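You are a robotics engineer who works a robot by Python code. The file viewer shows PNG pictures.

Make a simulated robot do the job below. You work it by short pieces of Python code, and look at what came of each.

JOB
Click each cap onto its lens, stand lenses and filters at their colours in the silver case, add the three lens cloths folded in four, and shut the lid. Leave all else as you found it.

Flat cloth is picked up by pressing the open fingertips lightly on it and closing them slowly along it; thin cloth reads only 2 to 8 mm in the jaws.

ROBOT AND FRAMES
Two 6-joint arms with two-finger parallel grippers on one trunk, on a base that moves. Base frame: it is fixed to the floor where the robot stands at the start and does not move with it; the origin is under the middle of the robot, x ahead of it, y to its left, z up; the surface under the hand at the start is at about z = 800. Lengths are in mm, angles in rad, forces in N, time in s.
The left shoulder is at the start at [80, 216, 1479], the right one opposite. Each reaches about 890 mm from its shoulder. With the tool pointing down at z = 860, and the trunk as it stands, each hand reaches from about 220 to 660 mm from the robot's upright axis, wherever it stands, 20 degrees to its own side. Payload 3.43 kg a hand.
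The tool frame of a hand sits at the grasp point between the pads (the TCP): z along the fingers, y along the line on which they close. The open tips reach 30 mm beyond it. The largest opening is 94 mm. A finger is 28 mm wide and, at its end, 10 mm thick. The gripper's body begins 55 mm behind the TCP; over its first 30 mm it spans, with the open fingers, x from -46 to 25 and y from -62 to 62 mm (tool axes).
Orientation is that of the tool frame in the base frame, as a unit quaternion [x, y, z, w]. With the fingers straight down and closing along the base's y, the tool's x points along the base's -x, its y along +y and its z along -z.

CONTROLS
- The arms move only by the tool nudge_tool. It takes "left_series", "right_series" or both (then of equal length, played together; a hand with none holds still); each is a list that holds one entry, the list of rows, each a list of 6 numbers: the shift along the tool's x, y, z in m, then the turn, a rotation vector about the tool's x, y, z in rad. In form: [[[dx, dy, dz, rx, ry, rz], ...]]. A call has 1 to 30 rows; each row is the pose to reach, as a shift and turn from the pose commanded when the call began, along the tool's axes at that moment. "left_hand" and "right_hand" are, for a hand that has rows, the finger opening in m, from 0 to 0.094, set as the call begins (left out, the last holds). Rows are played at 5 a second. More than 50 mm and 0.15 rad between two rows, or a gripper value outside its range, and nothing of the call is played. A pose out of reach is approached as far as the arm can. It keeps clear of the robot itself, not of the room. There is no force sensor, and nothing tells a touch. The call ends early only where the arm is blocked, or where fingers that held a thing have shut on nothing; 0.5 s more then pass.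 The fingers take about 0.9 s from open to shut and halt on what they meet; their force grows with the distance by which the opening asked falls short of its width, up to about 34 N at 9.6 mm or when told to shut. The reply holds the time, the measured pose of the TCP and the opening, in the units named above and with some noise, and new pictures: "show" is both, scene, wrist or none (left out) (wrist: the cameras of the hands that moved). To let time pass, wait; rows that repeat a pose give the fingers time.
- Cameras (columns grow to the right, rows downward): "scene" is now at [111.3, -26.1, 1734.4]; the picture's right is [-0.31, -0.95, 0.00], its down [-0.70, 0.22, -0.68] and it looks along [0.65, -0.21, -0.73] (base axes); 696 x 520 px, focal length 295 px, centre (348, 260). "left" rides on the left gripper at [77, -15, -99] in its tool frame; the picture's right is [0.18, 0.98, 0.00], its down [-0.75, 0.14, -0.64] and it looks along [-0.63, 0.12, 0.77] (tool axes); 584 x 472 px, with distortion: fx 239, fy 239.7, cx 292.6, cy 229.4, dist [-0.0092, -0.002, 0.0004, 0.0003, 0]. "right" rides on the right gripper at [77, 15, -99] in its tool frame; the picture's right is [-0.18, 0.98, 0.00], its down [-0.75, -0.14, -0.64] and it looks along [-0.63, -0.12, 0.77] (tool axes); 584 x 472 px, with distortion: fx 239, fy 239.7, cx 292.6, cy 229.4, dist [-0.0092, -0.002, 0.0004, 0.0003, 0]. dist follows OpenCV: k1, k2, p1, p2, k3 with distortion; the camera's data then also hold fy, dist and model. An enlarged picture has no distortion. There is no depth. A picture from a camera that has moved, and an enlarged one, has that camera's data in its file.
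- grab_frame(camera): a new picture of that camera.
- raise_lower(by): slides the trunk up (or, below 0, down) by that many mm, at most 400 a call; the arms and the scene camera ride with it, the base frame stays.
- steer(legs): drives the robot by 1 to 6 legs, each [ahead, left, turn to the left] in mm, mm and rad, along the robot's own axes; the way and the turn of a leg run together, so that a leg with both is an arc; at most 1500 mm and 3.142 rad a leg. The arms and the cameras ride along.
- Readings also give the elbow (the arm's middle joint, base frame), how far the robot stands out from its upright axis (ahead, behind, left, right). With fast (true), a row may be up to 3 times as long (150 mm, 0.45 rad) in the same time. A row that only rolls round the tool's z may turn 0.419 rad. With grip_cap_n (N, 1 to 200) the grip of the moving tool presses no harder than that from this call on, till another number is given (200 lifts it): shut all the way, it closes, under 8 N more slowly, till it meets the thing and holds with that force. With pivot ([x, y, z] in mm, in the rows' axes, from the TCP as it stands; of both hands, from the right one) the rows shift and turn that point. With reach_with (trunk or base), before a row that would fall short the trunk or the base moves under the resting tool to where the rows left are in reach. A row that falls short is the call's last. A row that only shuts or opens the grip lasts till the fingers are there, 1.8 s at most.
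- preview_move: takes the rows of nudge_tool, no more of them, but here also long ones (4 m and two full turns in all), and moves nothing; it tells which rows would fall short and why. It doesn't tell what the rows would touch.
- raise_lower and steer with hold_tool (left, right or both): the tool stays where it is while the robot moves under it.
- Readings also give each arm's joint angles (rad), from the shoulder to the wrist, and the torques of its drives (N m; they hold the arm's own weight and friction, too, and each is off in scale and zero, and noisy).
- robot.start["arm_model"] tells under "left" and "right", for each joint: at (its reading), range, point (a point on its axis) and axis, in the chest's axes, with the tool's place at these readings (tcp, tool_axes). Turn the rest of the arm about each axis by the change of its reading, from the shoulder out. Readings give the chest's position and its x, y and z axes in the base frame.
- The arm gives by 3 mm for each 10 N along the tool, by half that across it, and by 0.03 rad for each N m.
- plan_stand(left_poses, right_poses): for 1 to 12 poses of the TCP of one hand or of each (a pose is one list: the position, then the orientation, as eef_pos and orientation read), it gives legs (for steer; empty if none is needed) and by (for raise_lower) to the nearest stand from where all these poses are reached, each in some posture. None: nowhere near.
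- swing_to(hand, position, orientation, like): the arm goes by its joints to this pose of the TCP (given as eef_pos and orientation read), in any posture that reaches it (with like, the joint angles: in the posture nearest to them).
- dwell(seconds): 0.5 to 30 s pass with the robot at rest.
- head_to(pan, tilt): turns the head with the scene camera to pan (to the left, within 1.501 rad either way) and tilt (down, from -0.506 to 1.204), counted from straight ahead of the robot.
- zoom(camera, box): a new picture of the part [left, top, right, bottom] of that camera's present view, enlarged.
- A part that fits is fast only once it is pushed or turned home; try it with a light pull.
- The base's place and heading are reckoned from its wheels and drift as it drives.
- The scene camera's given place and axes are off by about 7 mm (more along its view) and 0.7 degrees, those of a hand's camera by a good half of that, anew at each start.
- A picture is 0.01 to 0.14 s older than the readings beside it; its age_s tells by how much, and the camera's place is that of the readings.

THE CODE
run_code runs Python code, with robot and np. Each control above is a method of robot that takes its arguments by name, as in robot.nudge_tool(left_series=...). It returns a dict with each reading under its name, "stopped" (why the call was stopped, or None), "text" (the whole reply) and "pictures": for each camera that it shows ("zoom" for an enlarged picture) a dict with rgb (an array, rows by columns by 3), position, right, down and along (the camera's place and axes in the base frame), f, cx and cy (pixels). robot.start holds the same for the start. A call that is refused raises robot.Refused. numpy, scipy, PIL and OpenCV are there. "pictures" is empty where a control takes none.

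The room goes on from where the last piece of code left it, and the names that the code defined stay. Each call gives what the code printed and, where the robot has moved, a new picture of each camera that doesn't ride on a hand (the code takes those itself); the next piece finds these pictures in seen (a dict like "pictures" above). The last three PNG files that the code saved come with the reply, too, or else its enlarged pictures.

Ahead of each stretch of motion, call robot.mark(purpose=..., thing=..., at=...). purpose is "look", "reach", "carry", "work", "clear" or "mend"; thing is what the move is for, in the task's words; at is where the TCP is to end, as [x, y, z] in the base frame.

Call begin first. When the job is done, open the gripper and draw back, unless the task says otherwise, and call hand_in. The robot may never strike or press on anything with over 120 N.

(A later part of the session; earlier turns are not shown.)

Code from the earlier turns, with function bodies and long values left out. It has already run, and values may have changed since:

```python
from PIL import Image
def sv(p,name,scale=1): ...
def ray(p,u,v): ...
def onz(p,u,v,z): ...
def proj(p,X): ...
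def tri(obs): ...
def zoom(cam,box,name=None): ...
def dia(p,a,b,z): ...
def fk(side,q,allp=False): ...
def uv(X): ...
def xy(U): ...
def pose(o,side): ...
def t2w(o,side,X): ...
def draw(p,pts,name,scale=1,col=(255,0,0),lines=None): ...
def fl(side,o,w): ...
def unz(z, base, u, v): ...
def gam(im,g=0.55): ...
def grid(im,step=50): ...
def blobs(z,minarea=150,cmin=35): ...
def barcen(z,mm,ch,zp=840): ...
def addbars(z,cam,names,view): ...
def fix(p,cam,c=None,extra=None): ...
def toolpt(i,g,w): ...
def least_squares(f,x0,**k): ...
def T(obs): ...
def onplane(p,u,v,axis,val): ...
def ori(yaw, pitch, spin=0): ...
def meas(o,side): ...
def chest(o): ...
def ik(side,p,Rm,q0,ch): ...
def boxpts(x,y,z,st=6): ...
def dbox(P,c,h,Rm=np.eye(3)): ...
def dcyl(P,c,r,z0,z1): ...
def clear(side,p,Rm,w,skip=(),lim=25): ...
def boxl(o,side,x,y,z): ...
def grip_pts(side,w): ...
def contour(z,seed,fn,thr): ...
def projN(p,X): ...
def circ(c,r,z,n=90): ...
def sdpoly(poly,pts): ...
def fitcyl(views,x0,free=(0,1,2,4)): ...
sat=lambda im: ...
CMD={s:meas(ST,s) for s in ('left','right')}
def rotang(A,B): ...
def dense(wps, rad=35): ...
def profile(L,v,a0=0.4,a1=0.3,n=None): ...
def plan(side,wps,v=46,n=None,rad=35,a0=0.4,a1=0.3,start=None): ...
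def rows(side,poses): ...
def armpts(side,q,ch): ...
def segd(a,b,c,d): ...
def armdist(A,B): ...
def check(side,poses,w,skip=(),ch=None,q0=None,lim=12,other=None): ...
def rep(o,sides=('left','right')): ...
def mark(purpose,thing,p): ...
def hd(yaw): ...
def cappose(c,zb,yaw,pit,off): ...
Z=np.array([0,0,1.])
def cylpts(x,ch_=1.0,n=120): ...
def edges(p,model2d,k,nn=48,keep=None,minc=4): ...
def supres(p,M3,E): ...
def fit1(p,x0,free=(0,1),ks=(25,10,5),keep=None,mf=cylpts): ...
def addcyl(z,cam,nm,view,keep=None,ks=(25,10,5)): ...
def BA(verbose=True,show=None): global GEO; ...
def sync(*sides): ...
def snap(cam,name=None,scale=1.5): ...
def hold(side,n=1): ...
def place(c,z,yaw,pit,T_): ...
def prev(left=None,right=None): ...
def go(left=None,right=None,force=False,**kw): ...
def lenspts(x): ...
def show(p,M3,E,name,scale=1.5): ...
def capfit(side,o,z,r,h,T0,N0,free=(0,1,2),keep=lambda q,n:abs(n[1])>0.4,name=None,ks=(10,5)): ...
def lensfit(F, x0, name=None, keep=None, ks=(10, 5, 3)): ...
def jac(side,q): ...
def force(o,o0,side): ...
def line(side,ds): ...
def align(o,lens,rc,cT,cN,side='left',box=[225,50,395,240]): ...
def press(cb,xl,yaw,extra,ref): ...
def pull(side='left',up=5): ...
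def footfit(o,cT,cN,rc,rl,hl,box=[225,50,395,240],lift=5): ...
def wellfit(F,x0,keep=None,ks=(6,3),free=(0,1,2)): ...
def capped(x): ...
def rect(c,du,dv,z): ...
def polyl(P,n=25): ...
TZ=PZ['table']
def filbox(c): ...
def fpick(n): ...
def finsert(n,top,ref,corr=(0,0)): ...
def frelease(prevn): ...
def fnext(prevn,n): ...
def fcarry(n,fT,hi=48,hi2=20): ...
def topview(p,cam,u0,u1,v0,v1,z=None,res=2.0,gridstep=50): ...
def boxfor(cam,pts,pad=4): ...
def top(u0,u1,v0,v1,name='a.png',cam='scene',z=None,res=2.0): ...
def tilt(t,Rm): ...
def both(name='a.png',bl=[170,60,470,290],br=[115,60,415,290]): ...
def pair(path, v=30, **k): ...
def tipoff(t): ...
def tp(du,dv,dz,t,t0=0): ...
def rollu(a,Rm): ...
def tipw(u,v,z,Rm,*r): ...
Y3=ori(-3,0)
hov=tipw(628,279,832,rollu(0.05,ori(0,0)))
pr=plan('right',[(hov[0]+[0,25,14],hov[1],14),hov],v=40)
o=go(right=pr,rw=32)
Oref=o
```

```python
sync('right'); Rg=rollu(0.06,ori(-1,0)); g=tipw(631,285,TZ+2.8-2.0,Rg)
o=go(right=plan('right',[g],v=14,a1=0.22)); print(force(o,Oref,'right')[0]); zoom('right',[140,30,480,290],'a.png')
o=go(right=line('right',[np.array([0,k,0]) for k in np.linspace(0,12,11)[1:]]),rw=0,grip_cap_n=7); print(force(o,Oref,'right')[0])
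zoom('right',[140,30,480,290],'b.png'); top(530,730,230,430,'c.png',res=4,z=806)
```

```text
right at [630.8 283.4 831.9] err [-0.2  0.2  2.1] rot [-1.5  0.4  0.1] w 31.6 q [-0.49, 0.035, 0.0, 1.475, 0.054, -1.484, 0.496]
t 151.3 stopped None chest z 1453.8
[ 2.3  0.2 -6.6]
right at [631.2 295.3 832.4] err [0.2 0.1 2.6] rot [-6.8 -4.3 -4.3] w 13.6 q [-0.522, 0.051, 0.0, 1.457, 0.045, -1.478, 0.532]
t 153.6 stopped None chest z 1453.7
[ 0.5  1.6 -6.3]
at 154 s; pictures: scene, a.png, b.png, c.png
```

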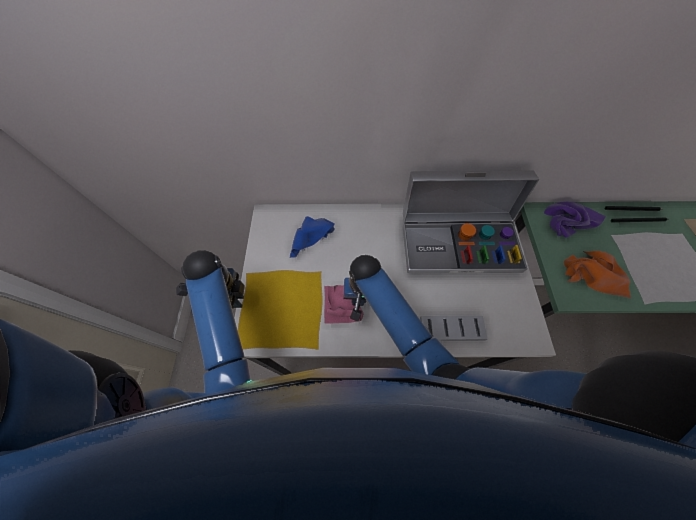

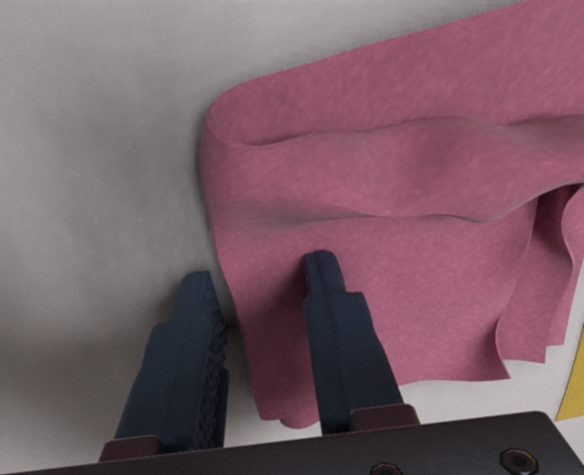

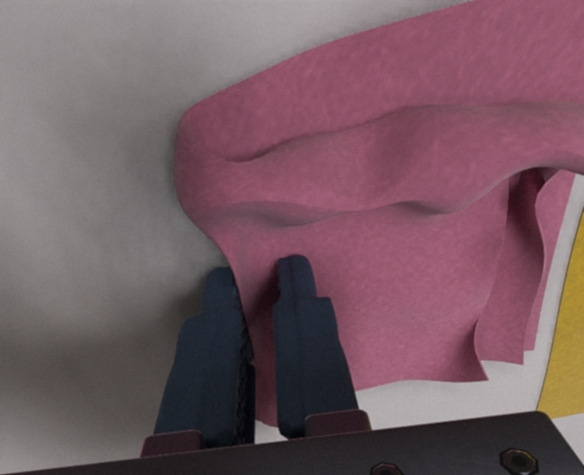

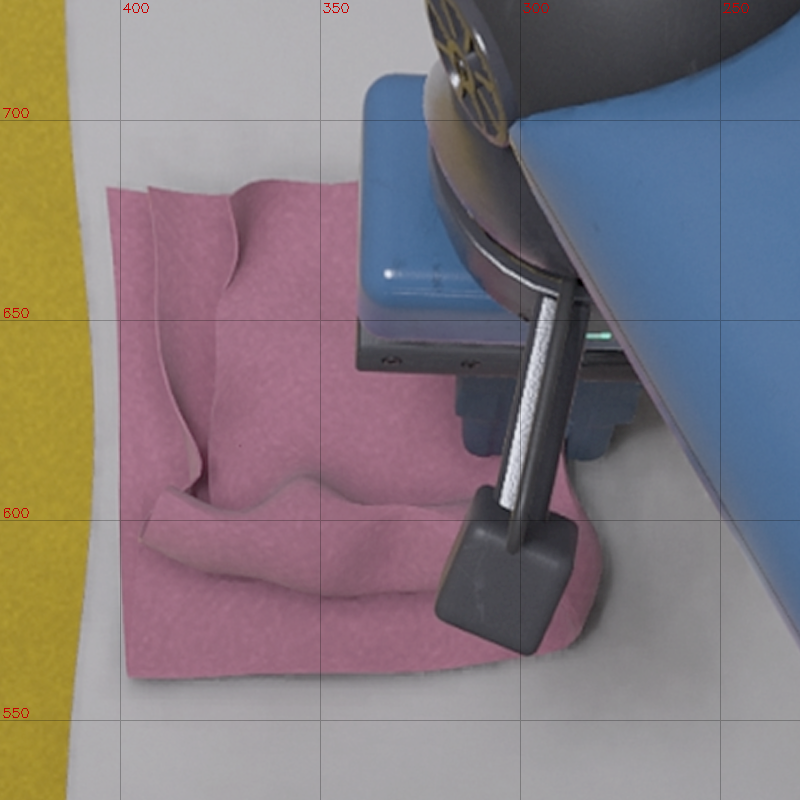

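```python
o=go(right=hold('right'),rw=0,grip_cap_n=20); zoom('right',[140,30,480,290],'a.png')
assert 2<o['right_gripper_width']<10
mark('carry','folded pink cloth into the case',[814,0,850])
pr=plan('right',[tipw(633,305,850,ori(0,0),20),tipw(650,300,935,ori(0,0))],v=24,a0=0.25)
check('right',pr,5); o=go(right=pr)
zoom('right',[140,30,480,290],'b.png'); zoom('scene',[310,230,430,330],'c.png')
```

```text
right at [631.1 295.3 832.2] err [0.1 0.1 2.4] rot [-3.2 -1.9  2. ] w 4.0 q [-0.518, 0.051, 0.0, 1.457, 0.051, -1.478, 0.524]
t 154.2 stopped None chest z 1453.7
right rows 9 ik err 0.0 elbow [1.46, 1.78] wrist [-1.91, -1.49] maxstep 0.08 arms 225 {'finger-table': (5.4, 0)}
right at [650.7 301.2 964.9] err [ 0.7  1.2 -0.1] rot [-2.9  5.6 -1.3] w 3.6 q [-0.534, 0.134, 0.0, 1.775, 0.0, -1.915, 0.529]
t 157.0 stopped None chest z 1453.7
at 158 s; pictures: scene, a.png, b.png, c.png
```

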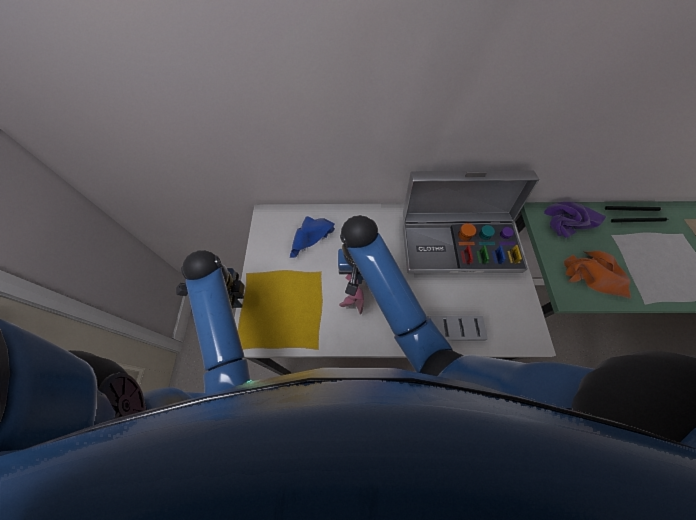

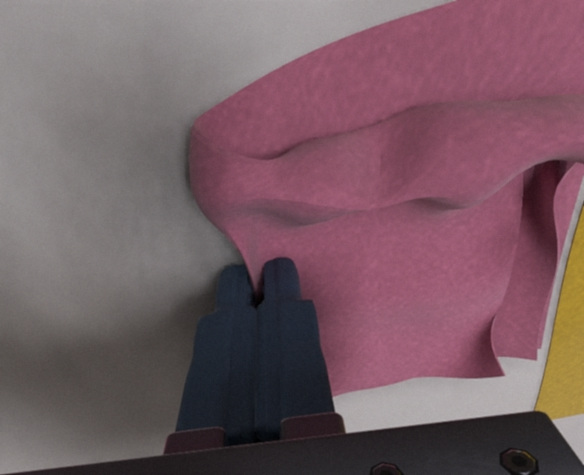

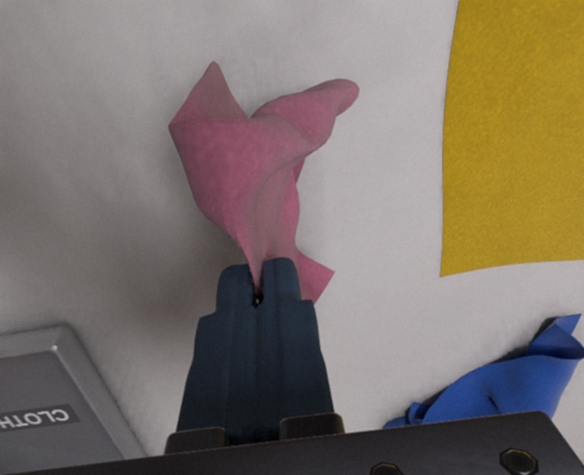

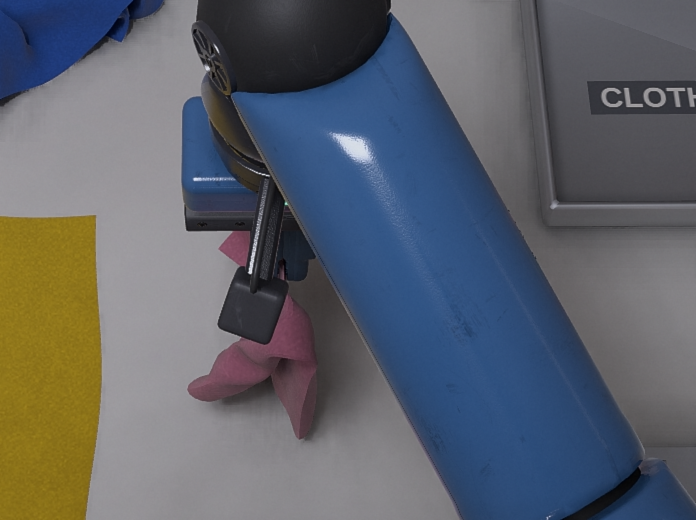

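```python
DO=np.array([1.5,-1.8,0])
pr=plan('right',[tipw(800,185,952,ori(0,0),40),tipw(817,112,926,ori(0,0),20),tipw(817,58,870,rollu(0.18,ori(0,4)),20),tipw(817,7,823,rollu(0.35,ori(0,8)))],v=26)
check('right',pr,5,lim=20); print(prev(right=pr))
o=go(right=pr)
zoom('right',[140,0,540,290],'a.png'); top(700,930,-80,170,'c.png',res=4,z=810)
```

```text
right rows 19 ik err 0.0 elbow [0.82, 1.77] wrist [-1.91, -1.33] maxstep 0.1 arms 243 {'finger-case': (-13.5, 18), 'finger-table': (17.5, 18)}
every row is in reach
right at [812.8  -3.2 852.3] err [-0.  -0.   1.4] rot [-6.9  2.  -0.4] w 3.6 q [0.344, 0.499, 0.0, 0.836, 0.379, -1.337, -0.414]
t 162.3 stopped None chest z 1453.7
at 162 s; pictures: scene, a.png, c.png
```

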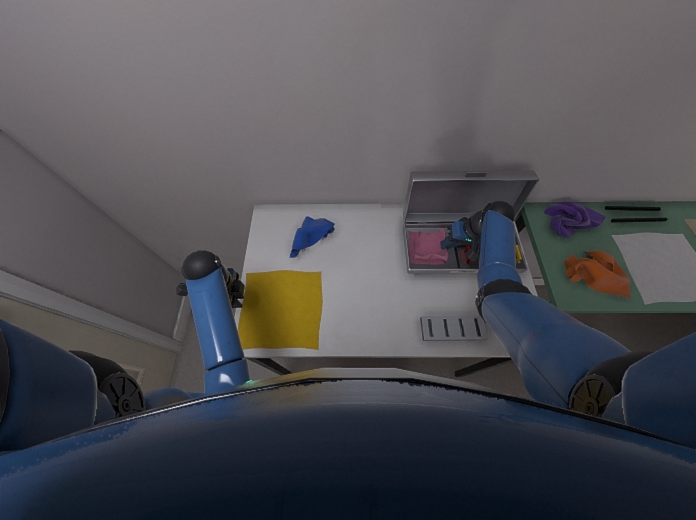

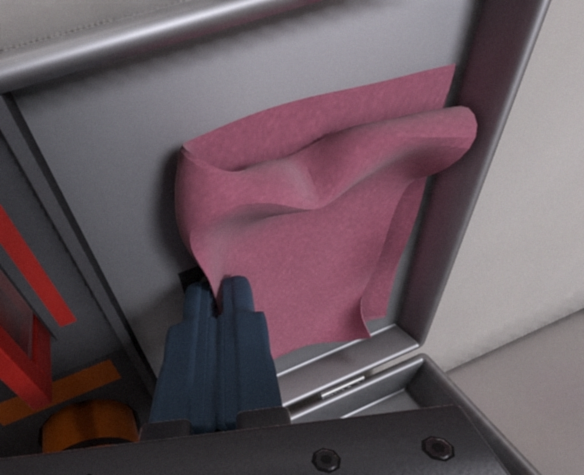

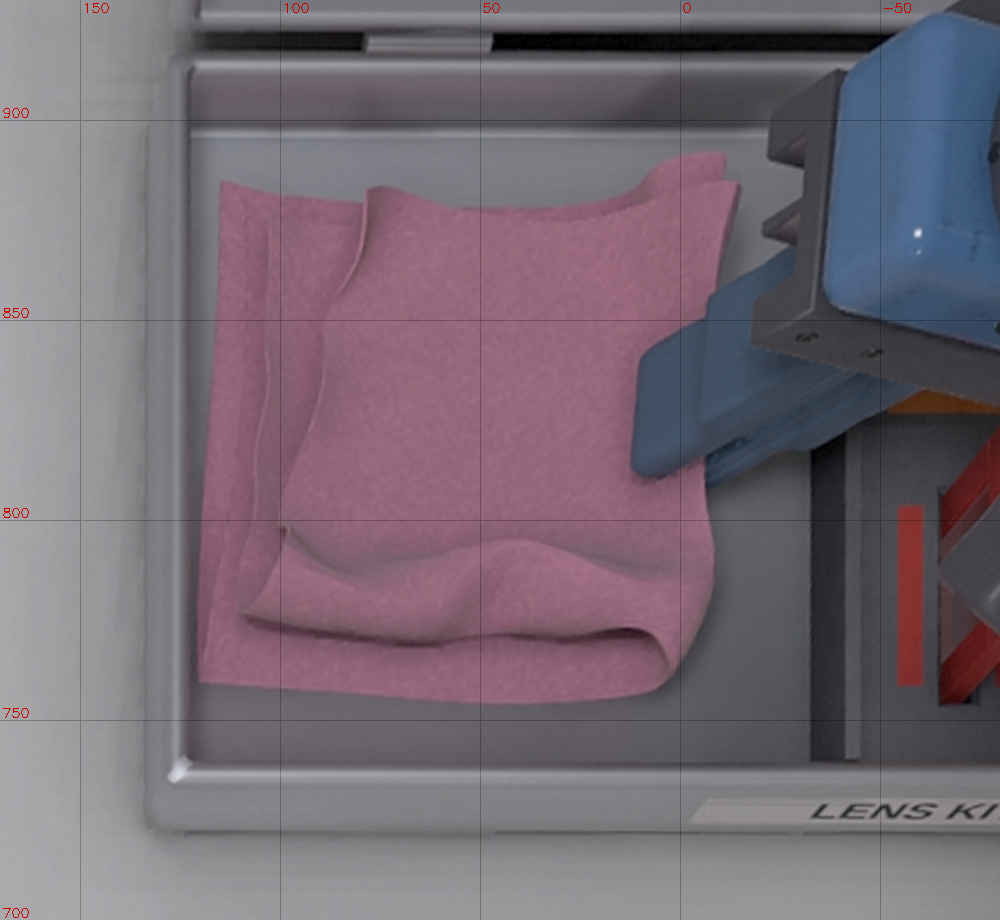

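```python
mark('clear','pink cloth',[800,20,900])
o=go(right=hold('right'),rw=15,grip_cap_n=200,quiet=True)
pr=plan('right',[tipw(817,-3,836,rollu(0.35,ori(0,8)),6),tipw(812,5,872,rollu(0.15,ori(0,8)),15),tipw(805,60,872,ori(0,10))],v=26,a0=0.25)
check('right',pr,15,('case',),lim=20); o=go(right=pr)
zr_=zoom('right',[100,20,480,290],'a.png'); zs_=top(700,930,-80,170,'c.png',res=4,z=810)
```

```text
right rows 9 ik err 0.0 elbow [0.84, 1.36] wrist [-1.49, -1.35] maxstep 0.12 arms 311 {}
right at [800.4  60.8 901.9] err [0.6 0.8 0.4] rot [ 2.1  4.5 -2.3] w 14.8 q [0.084, 0.29, 0.0, 1.356, 0.017, -1.475, -0.089]
t 165.3 stopped None chest z 1453.7
at 165 s; pictures: scene, a.png, c.png
```

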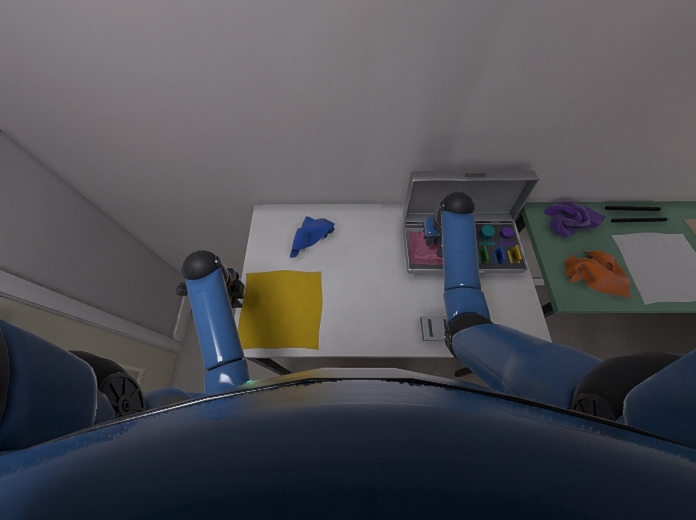

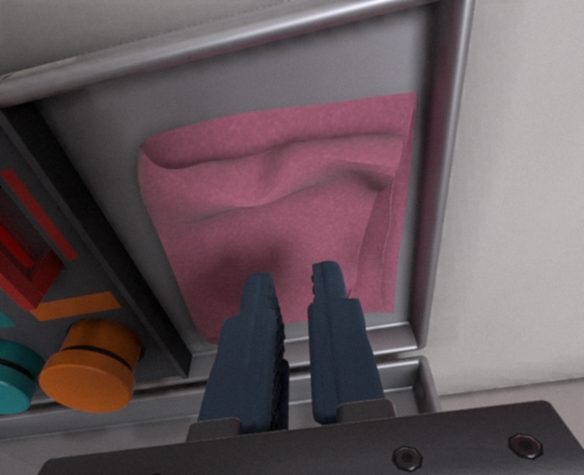

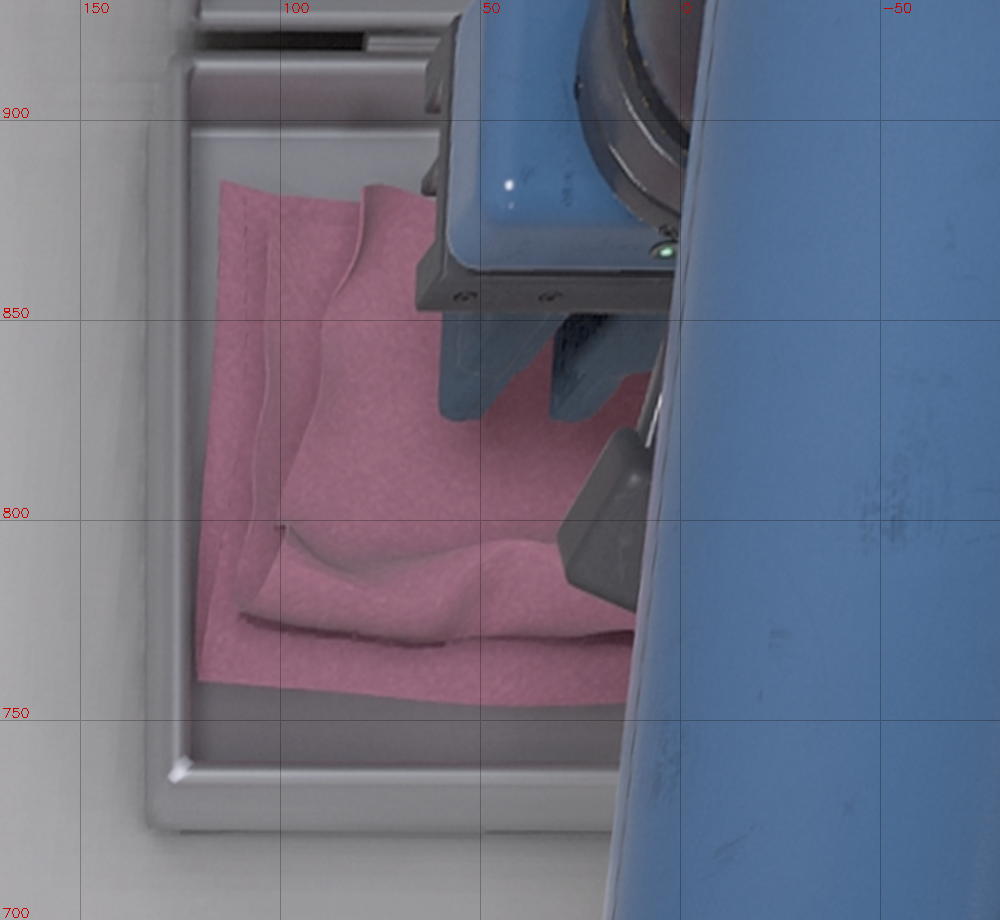

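```python
za_=zoom('right',[270,70,400,200]); zb_=zoom('scene',boxfor('scene',[(u,v,815) for u in (750,895) for v in (40,130)]))
Image.fromarray(gam(za_['rgb'],.6)).resize((1168,950),Image.LANCZOS).save('a.png'); Image.fromarray(gam(zb_['rgb'],.6)).resize((1392,1040),Image.LANCZOS).save('b.png')
```

```text
at 165 s; pictures: a.png, b.png
```

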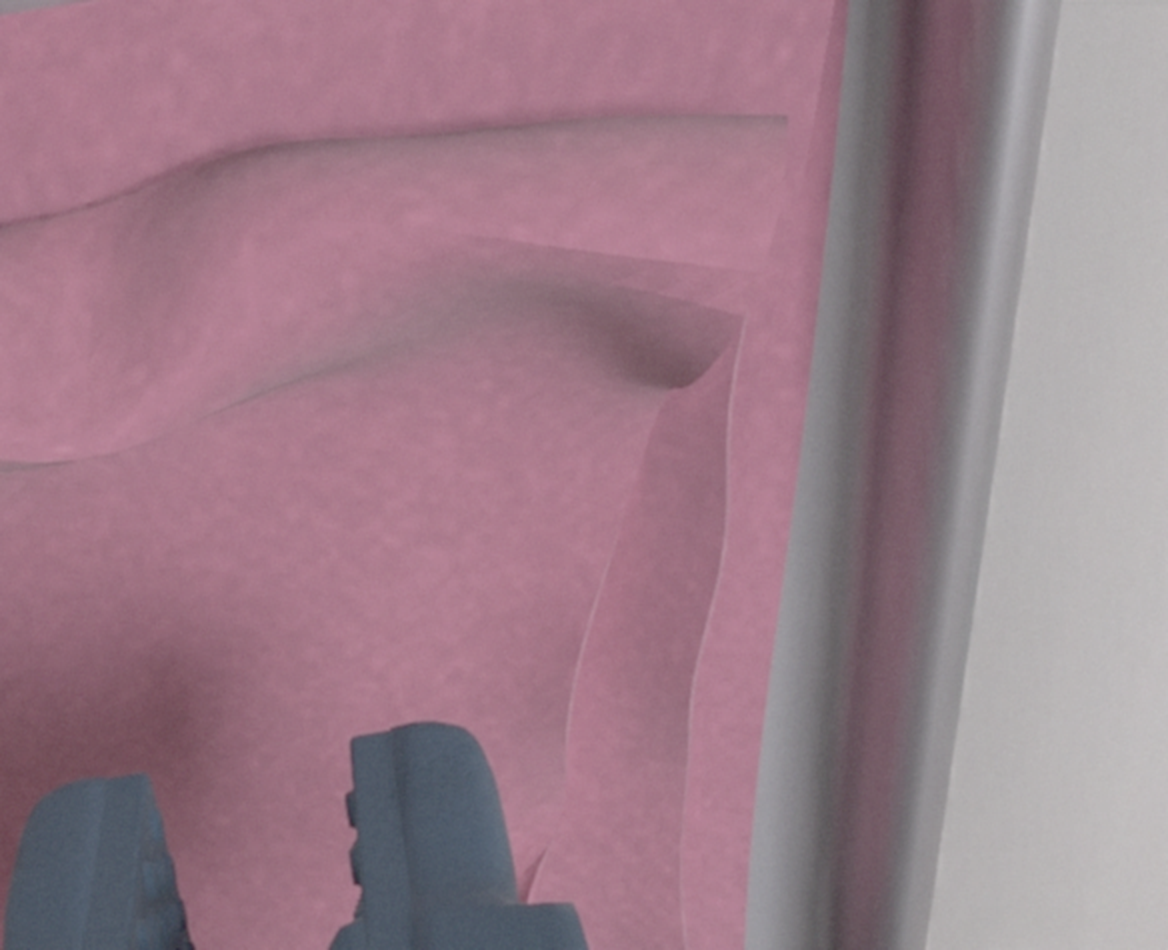

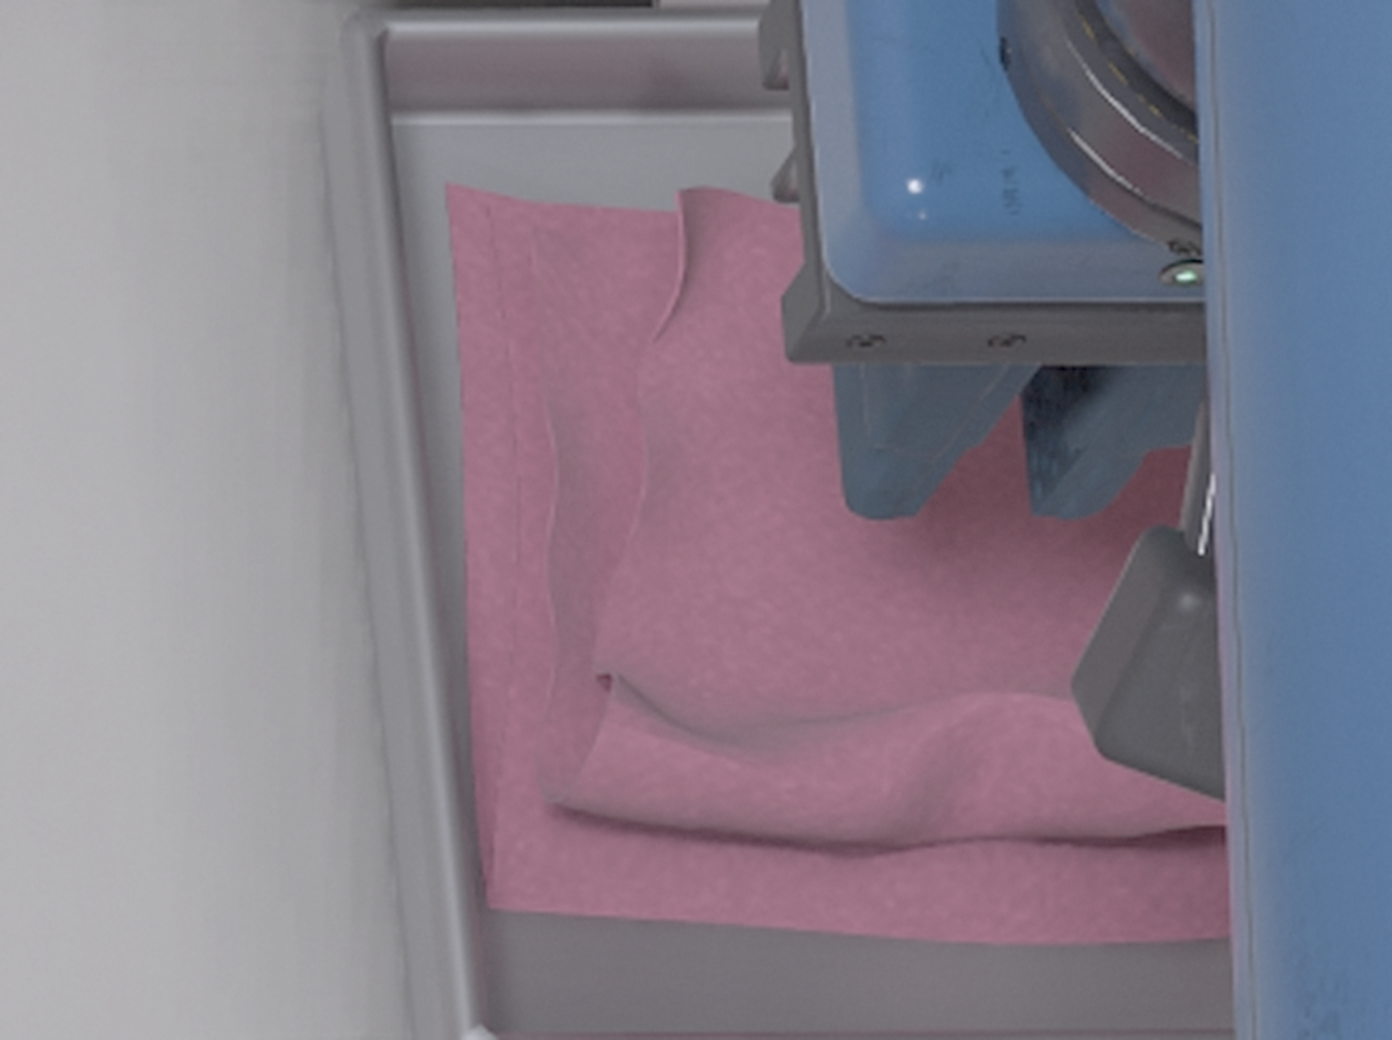

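```python
A=fix(za_,'right');B=fix(zb_,'scene')
print('ridge top',T([(A,744/2,317/2),(B,615/2,678/2)]),'near foot',T([(A,787/2,117/2),(B,545/2,800/2)]),'mid ridge',T([(A,60/2,462/2),(B,990/2,694/2)]),'valley',T([(A,680/2,388/2),(B,597/2,677/2)]))
```

```text
ridge top (array([780. , 105.9, 841. ]), [1.1, 1.1]) near foot (array([771.9, 113.2, 821.4]), [0.1, 0.1]) mid ridge (array([798.6,  40.5, 802.9]), [0.1, 0.1]) valley (array([792.3, 103.7, 822.7]), [0.9, 0.9])
at 165 s; pictures: none, as the robot has not moved
```

```python
P8=ori(0,9)
mark('work','smooth the pink cloth flat',[862,100,845])
pr=plan('right',[tipw(822,84,840,P8,10),tipw(815,86,815,P8,6),tipw(758,88,815,P8,5),tipw(764,84,852,P8,14),tipw(858,44,848,P8,14),tipw(862,50,815,P8,6),tipw(862,101,815,P8,4),tipw(850,104,872,P8)],v=20)
if len(pr)>30: pr=plan('right',[tipw(822,84,840,P8,10),tipw(815,86,815,P8,6),tipw(758,88,815,P8,5),tipw(764,84,852,P8,14),tipw(858,44,848,P8,14),tipw(862,50,815,P8,6),tipw(862,101,815,P8,4),tipw(850,104,872,P8)],n=30)
print([np.round(p+Rm@[0,0,30]).tolist() for p,Rm in pr])
check('right',pr,15,('case',),lim=20); o=go(right=pr)
zr_=zoom('right',[60,0,440,270],'a.png'); zs_=top(700,930,-80,170,'c.png',res=4,z=810)
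```

```text
[[808.0, 64.0, 866.0], [814.0, 73.0, 855.0], [820.0, 83.0, 840.0], [817.0, 85.0, 822.0], [803.0, 86.0, 815.0], [783.0, 87.0, 815.0], [764.0, 88.0, 815.0], [760.0, 87.0, 829.0], [765.0, 84.0, 846.0], [778.0, 78.0, 851.0], [796.0, 70.0, 851.0], [814.0, 63.0, 850.0], [832.0, 55.0, 849.0], [849.0, 48.0, 848.0], [859.0, 46.0, 838.0], [862.0, 49.0, 819.0], [862.0, 66.0, 815.0], [862.0, 85.0, 815.0], [861.0, 101.0, 819.0], [857.0, 102.0, 838.0], [854.0, 103.0, 855.0], [851.0, 104.0, 866.0], [850.0, 104.0, 872.0]]
right rows 23 ik err 0.0 elbow [0.77, 1.43] wrist [-1.45, -1.16] maxstep 0.13 arms 311 {'finger-table': (13.8, 4)}
right at [845.2 104.7 902.3] err [-0.1  0.7  0.7] rot [-4.3  2.4 -2.5] w 14.8 q [-0.014, 0.438, 0.0, 1.136, -0.007, -1.419, 0.01]
t 170.3 stopped None chest z 1453.7
at 170 s; pictures: scene, a.png, c.png
```

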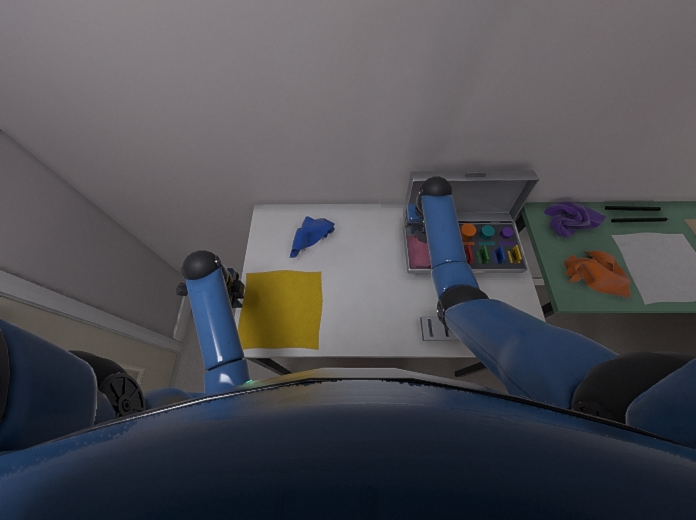

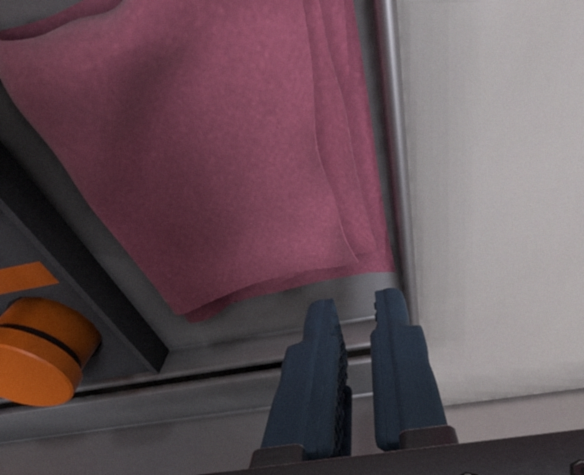

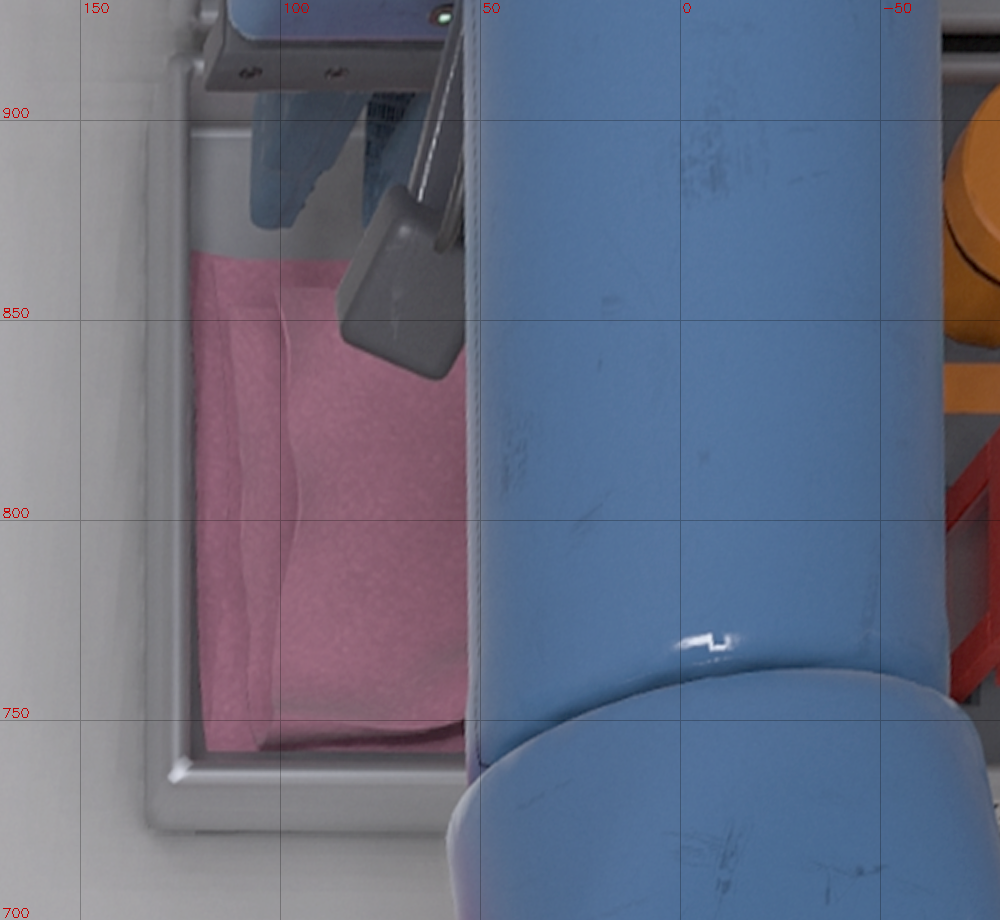

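```python
zy=top(450,780,380,700,'b.png',res=2.5); zy2=top(450,780,380,700,'c.png',cam='left',res=2.5)
```

```text
at 170 s; pictures: b.png, c.png
```

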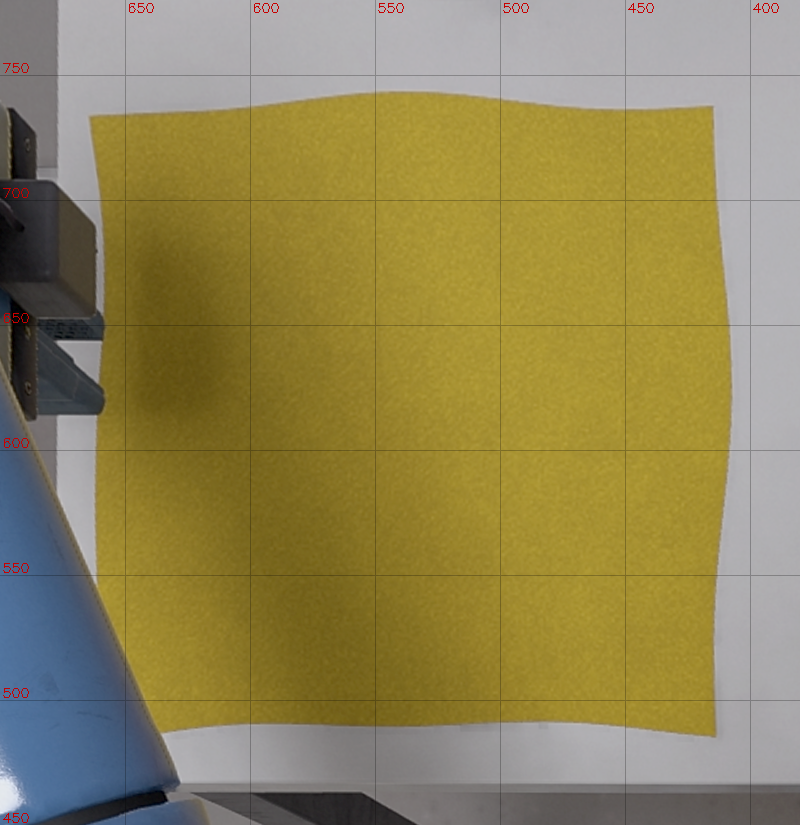

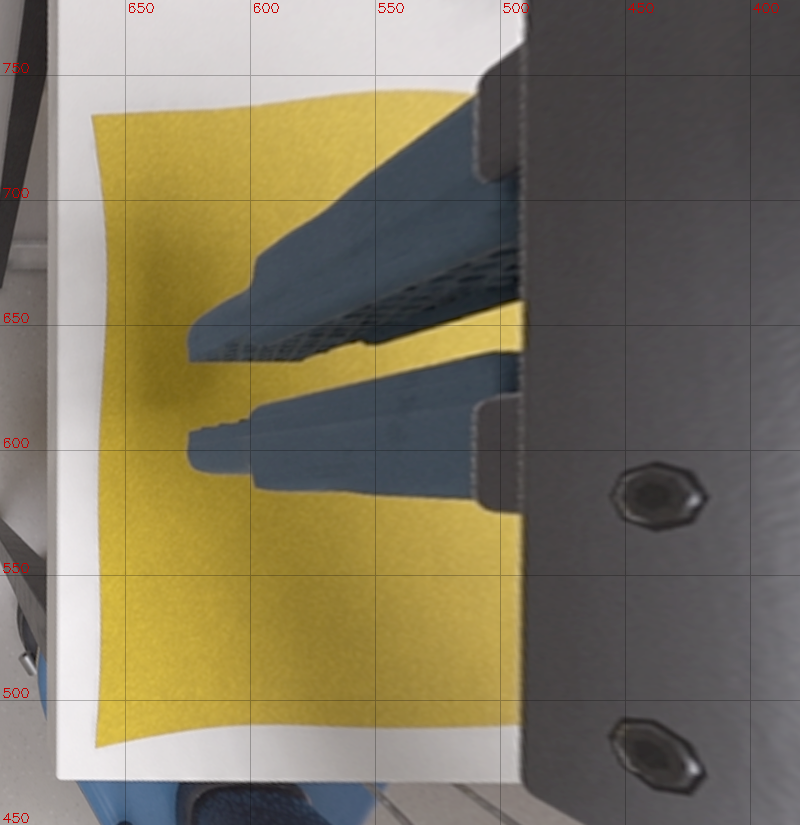

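```python
def pinch2(cL,cR,yw,thing,viaR=None,viaL=None):
    RLc=ori(-90+yw,0); RRc=ori(90+yw,0); z0=TZ+30+7
    wl=(viaL or [])+[(cL+Z*(z0+30),RLc,25),(cL+Z*z0,RLc)]; wr=(viaR or [])+[(cR+Z*(z0+35),RRc,25),(cR+Z*z0,RRc)]
    n=max(len(plan('left',wl)),len(plan('right',wr))); pl=plan('left',wl,n=n); pr=plan('right',wr,n=n)
    qL=check('left',pl,40,('table',)); check('right',pr,40,('table','case'),other=qL)
    mark('reach',thing,cR+Z*(TZ+30))
    o=go(left=pl,right=pr,lw=40,rw=40,grip_cap_n=200); ref=o; sync('left','right')
    dl=cL+Z*829.0-CMD['left'][0]; dr=cR+Z*829.6-CMD['right'][0]
    o=go(left=line('left',[dl*0.55,dl*0.9,dl]),right=line('right',[dr*0.55,dr*0.9,dr])); print(force(o,ref,'left')[0],force(o,ref,'right')[0])
    return o,ref
o,Oref=pinch2(np.array([609.5,641,0]),np.array([612,428,0]),0.7,'yellow cloth, middle of both side edges',viaR=[(np.array([760,230,915.]),ori(30,5),50)])
dz=[meas(o,s)[0][2]-CMD[s][0][2] for s in ('left','right')]; print(dz)
assert min(dz)>0.8
o=go(left=hold('left',2),right=hold('right',2),lw=0,rw=0,grip_cap_n=7)
o=go(left=hold('left'),right=hold('right'),lw=0,rw=0,grip_cap_n=20)
both(); top(450,780,380,700,'b.png',res=2.5)
```

```text
left rows 15 ik err 0.0 elbow [1.63, 1.83] wrist [-1.73, -1.53] maxstep 0.02 arms 311 {}
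right rows 15 ik err 0.0 elbow [1.17, 1.46] wrist [-1.62, -1.44] maxstep 0.08 arms 98 {}
left at [608.2 641.2 838.3] err [-1.3  0.2  2.3] rot [ 3.2 -2.3  4.4] w 40.0 q [0.354, -0.106, 0.0, 1.648, -0.002, -1.539, -1.901]
right at [611.7 428.7 835.8] err [-0.3  0.7 -0.2] rot [-5.6 -0.9 -0. ] w 39.6 q [-0.831, 0.278, 0.0, 1.175, -0.003, -1.454, -0.759]
t 173.8 stopped None chest z 1453.7
left at [609.7 640.7 830.8] err [ 0.2 -0.3  1.8] rot [2.8 0.5 0. ] w 40.0 q [0.349, -0.096, 0.0, 1.614, -0.003, -1.515, -1.897]
right at [612.2 428.3 831.6] err [0.2 0.3 2. ] rot [ 3.2 -2.3  0. ] w 39.6 q [-0.829, 0.283, 0.0, 1.152, -0.003, -1.435, -0.761]
t 174.8 stopped None chest z 1453.9
[ 1.4  0.3 -6.7] [ 0.8 -1.  -3.2]
[np.float64(1.7999999999999545), np.float64(2.0)]
left at [609.8 640.4 830.8] err [ 0.3 -0.6  1.8] rot [ 3.3 -2.3 -4.4] w 2.4 q [0.349, -0.099, 0.0, 1.616, -0.003, -1.511, -1.901]
right at [612.3 428.3 831.6] err [0.3 0.3 2. ] rot [ 6.  -1.9  2.8] w 2.4 q [-0.829, 0.279, 0.0, 1.155, -0.002, -1.435, -0.763]
t 178.4 stopped None chest z 1453.7
left at [609.9 640.3 830.7] err [ 0.4 -0.7  1.7] rot [ 3.3 -2.3 -4.4] w 2.0 q [0.347, -0.099, 0.0, 1.616, -0.003, -1.51, -1.899]
right at [612.6 428.1 831.6] err [0.6 0.1 2. ] rot [7.9 4.1 2.8] w 2.4 q [-0.826, 0.283, 0.0, 1.152, 0.003, -1.436, -0.768]
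t 178.9 stopped None chest z 1453.7
at 179 s; pictures: scene, a.png, b.png
```

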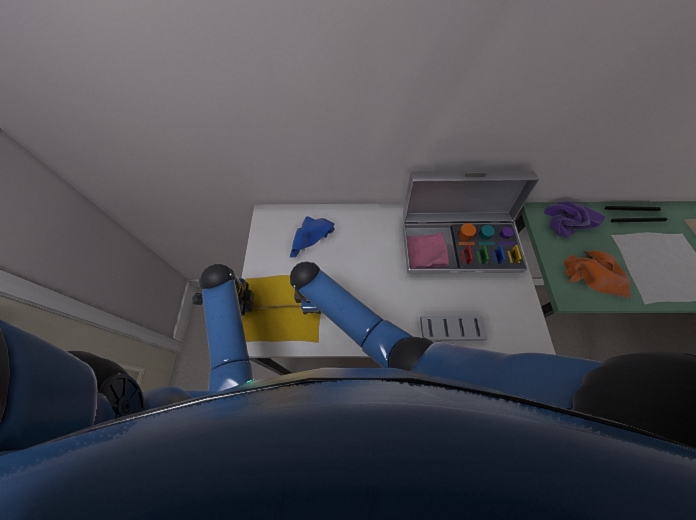

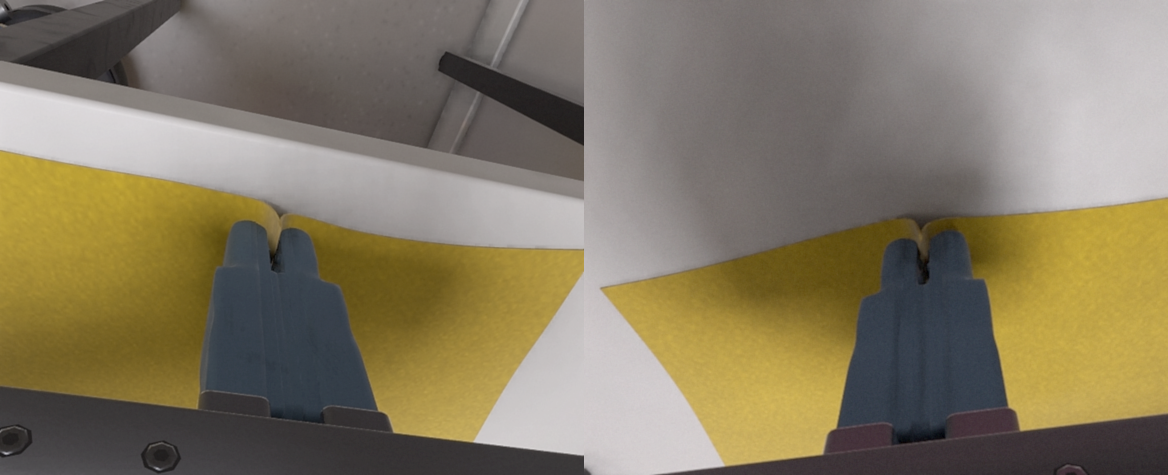

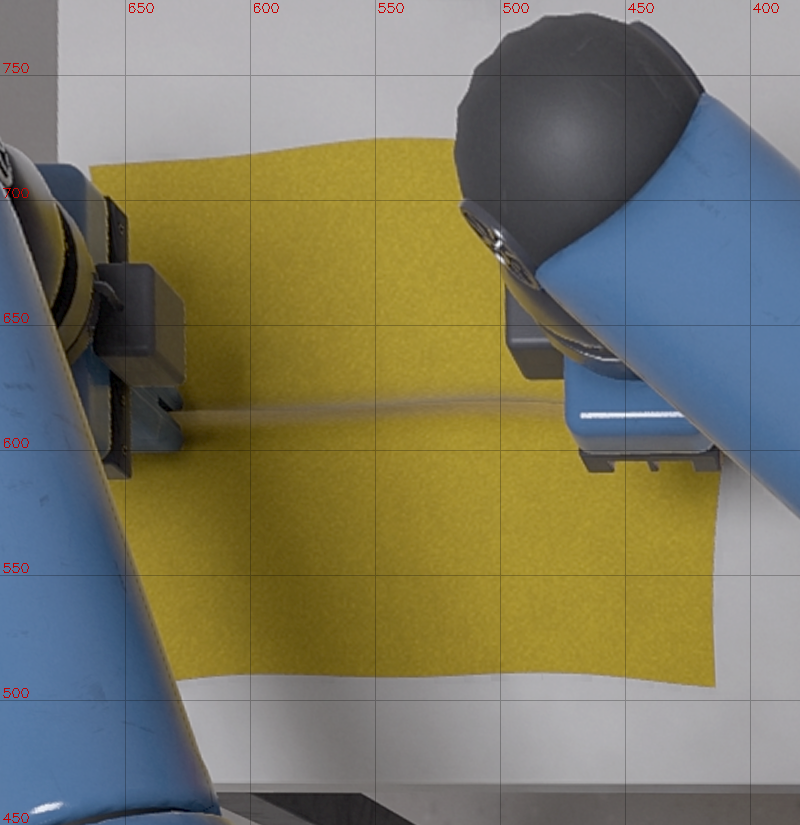

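```python
mark('work','fold yellow cloth in half',[560,165,840])
pl,pr=pair([([8,-4,70],0,30),([35,-40,126],0,40),([85,-263,124],0)],v=30,a0=0.3,a1=0.2)
qL=check('left',pl,4,('table',)); check('right',pr,4,('table',),other=qL)
o=go(left=pl,right=pr); zoom('scene',[300,240,450,350],'c.png')
assert 1.5<o['left_gripper_width']<4 and 1.5<o['right_gripper_width']<4
pl,pr=pair([(tp(-10,0,-17,2),2,12),(tp(-70,0,-68,14),14,20),(tp(-124,0,-112,25),25)],v=22,a0=0.4,a1=0.3)
o=go(left=pl,right=pr)
both(); top(440,800,80,460,'b.png')
```

```text
left rows 16 ik err 0.0 elbow [1.64, 1.92] wrist [-1.9, -1.54] maxstep 0.08 arms -40 {}
right rows 16 ik err 0.0 elbow [1.18, 1.76] wrist [-1.88, -1.46] maxstep 0.09 arms -92 {}
left at [694.4 377.  952.4] err [-0.1 -1.  -0.6] rot [ 0.   0.  -4.4] w 2.0 q [-0.384, 0.171, 0.0, 1.688, -0.005, -1.857, -1.169]
right at [698.  164.1 952.5] err [ 1.  -0.9 -1.1] rot [-2.1  4.   2.8] w 2.0 q [-0.168, 0.122, 0.0, 1.752, -0.007, -1.876, -1.426]
t 182.5 stopped None chest z 1453.7
left at [557.6 377.4 838.2] err [-0.2 -0.6  0. ] rot [ 2.8  5.8 -8.8] w 2.0 q [-0.768, -0.342, 0.0, 1.791, -0.33, -1.15, -0.698]
right at [560.2 164.9 837.9] err [-0.1 -0.1 -0.9] rot [ 2.1 -0.9  0.2] w 2.0 q [-0.377, -0.468, 0.0, 1.869, -0.188, -1.0, -1.141]
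t 186.0 stopped None chest z 1453.7
at 186 s; pictures: scene, c.png, a.png, b.png
```

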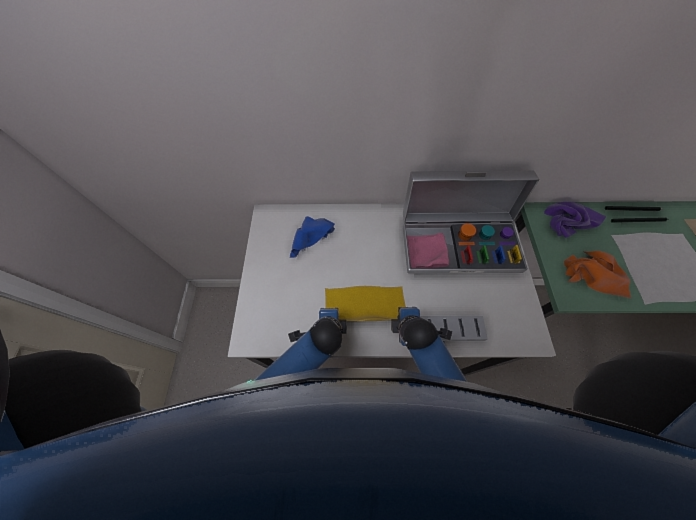

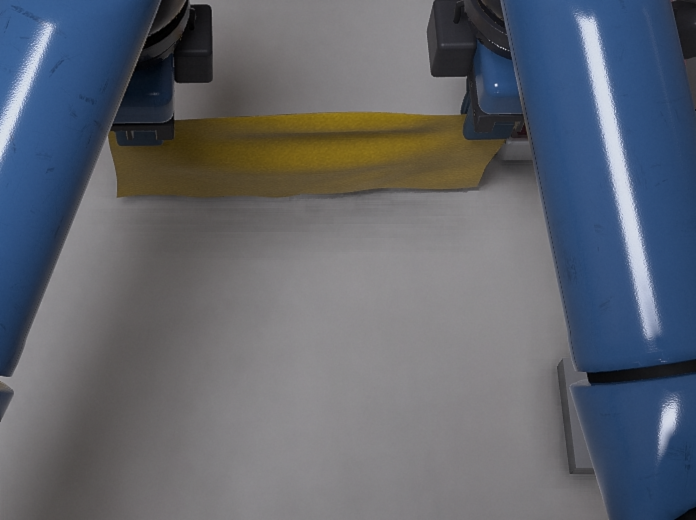

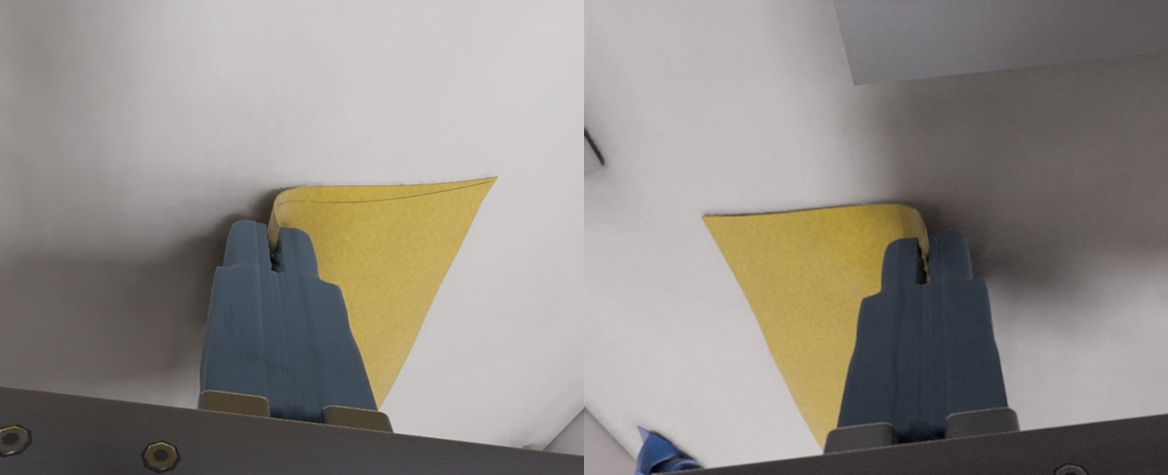

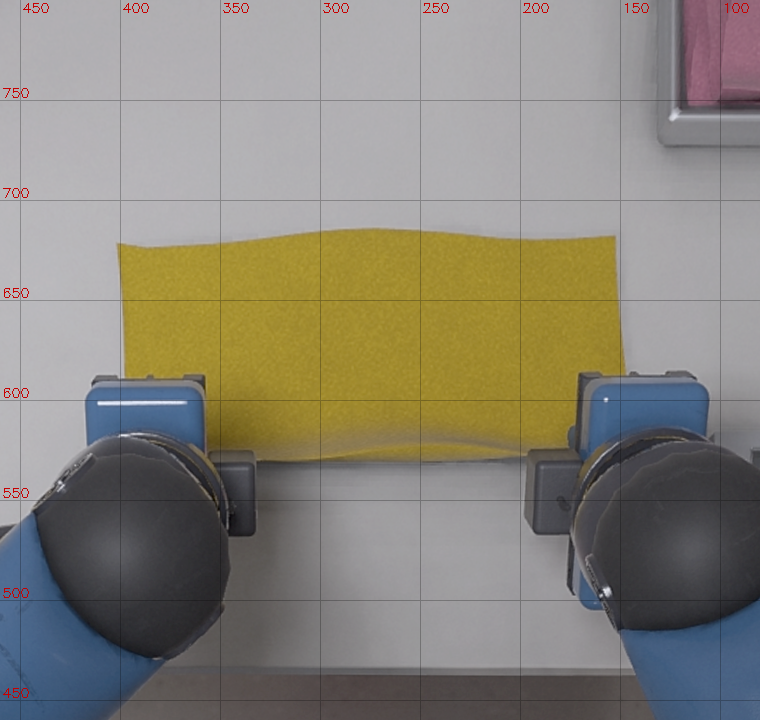

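```python
def release2(hovL,hovR,thing,nxt):
    mark('clear',thing,CMD['right'][0]+[-25,0,30])
    o=go(left=hold('left'),right=hold('right'),lw=16,rw=16,grip_cap_n=200,quiet=True)
    (pL,RL),(pR,RR)=CMD['left'],CMD['right']
    wl=[(pL+[-22,0,10],RL,10),(pL+[-30,4,45],RL,20),hovL]; wr=[(pR+[-22,0,10],RR,10),(pR+[-30,4,45],RR,20),(hovR[0]+22*Z,hovR[1],18),hovR]
    n=max(len(plan('right',wr,a0=0.25)),len(plan('left',wl,a0=0.25))); pr=plan('right',wr,n=n,a0=0.25); pl=plan('left',wl,n=n,a0=0.25)
    qL=check('left',pl,16); check('right',pr,16,other=qL)
    mark('reach',nxt,hovR[0]-18*Z)
    return go(left=pl,right=pr)
o=release2((np.array([800,630,950.]),ori(-45,0)),(np.array([616,160,850.]),rollu(0.035,ori(1,0))),'yellow cloth','yellow cloth, right end of the strip'); Oref=o
top(520,720,100,330,'a.png',cam='right',res=4); top(480,760,100,440,'c.png',res=3); snap('left','b.png')
```

```text
left rows 17 ik err 0.0 elbow [1.33, 2.01] wrist [-1.74, -1.16] maxstep 0.15 arms 102 {'finger-table': (7.0, 0)}
right rows 17 ik err 0.0 elbow [1.7, 2.06] wrist [-1.63, -1.01] maxstep 0.11 arms 277 {'finger-table': (8.9, 0)}
left at [800.2 629.1 949.6] err [ 0.2 -0.9 -0.4] rot [ 1.9 -0.5 -2.5] w 16.0 q [0.199, 0.41, 0.0, 1.333, -0.003, -1.744, -0.979]
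right at [616.1 160.  849.7] err [ 0.1  0.  -0.3] rot [-0.5 -0.4 -0.6] w 16.0 q [-0.171, -0.119, 0.0, 1.695, 0.035, -1.573, 0.147]
t 190.9 stopped None chest z 1453.7
at 191 s; pictures: scene, a.png, c.png, b.png
```

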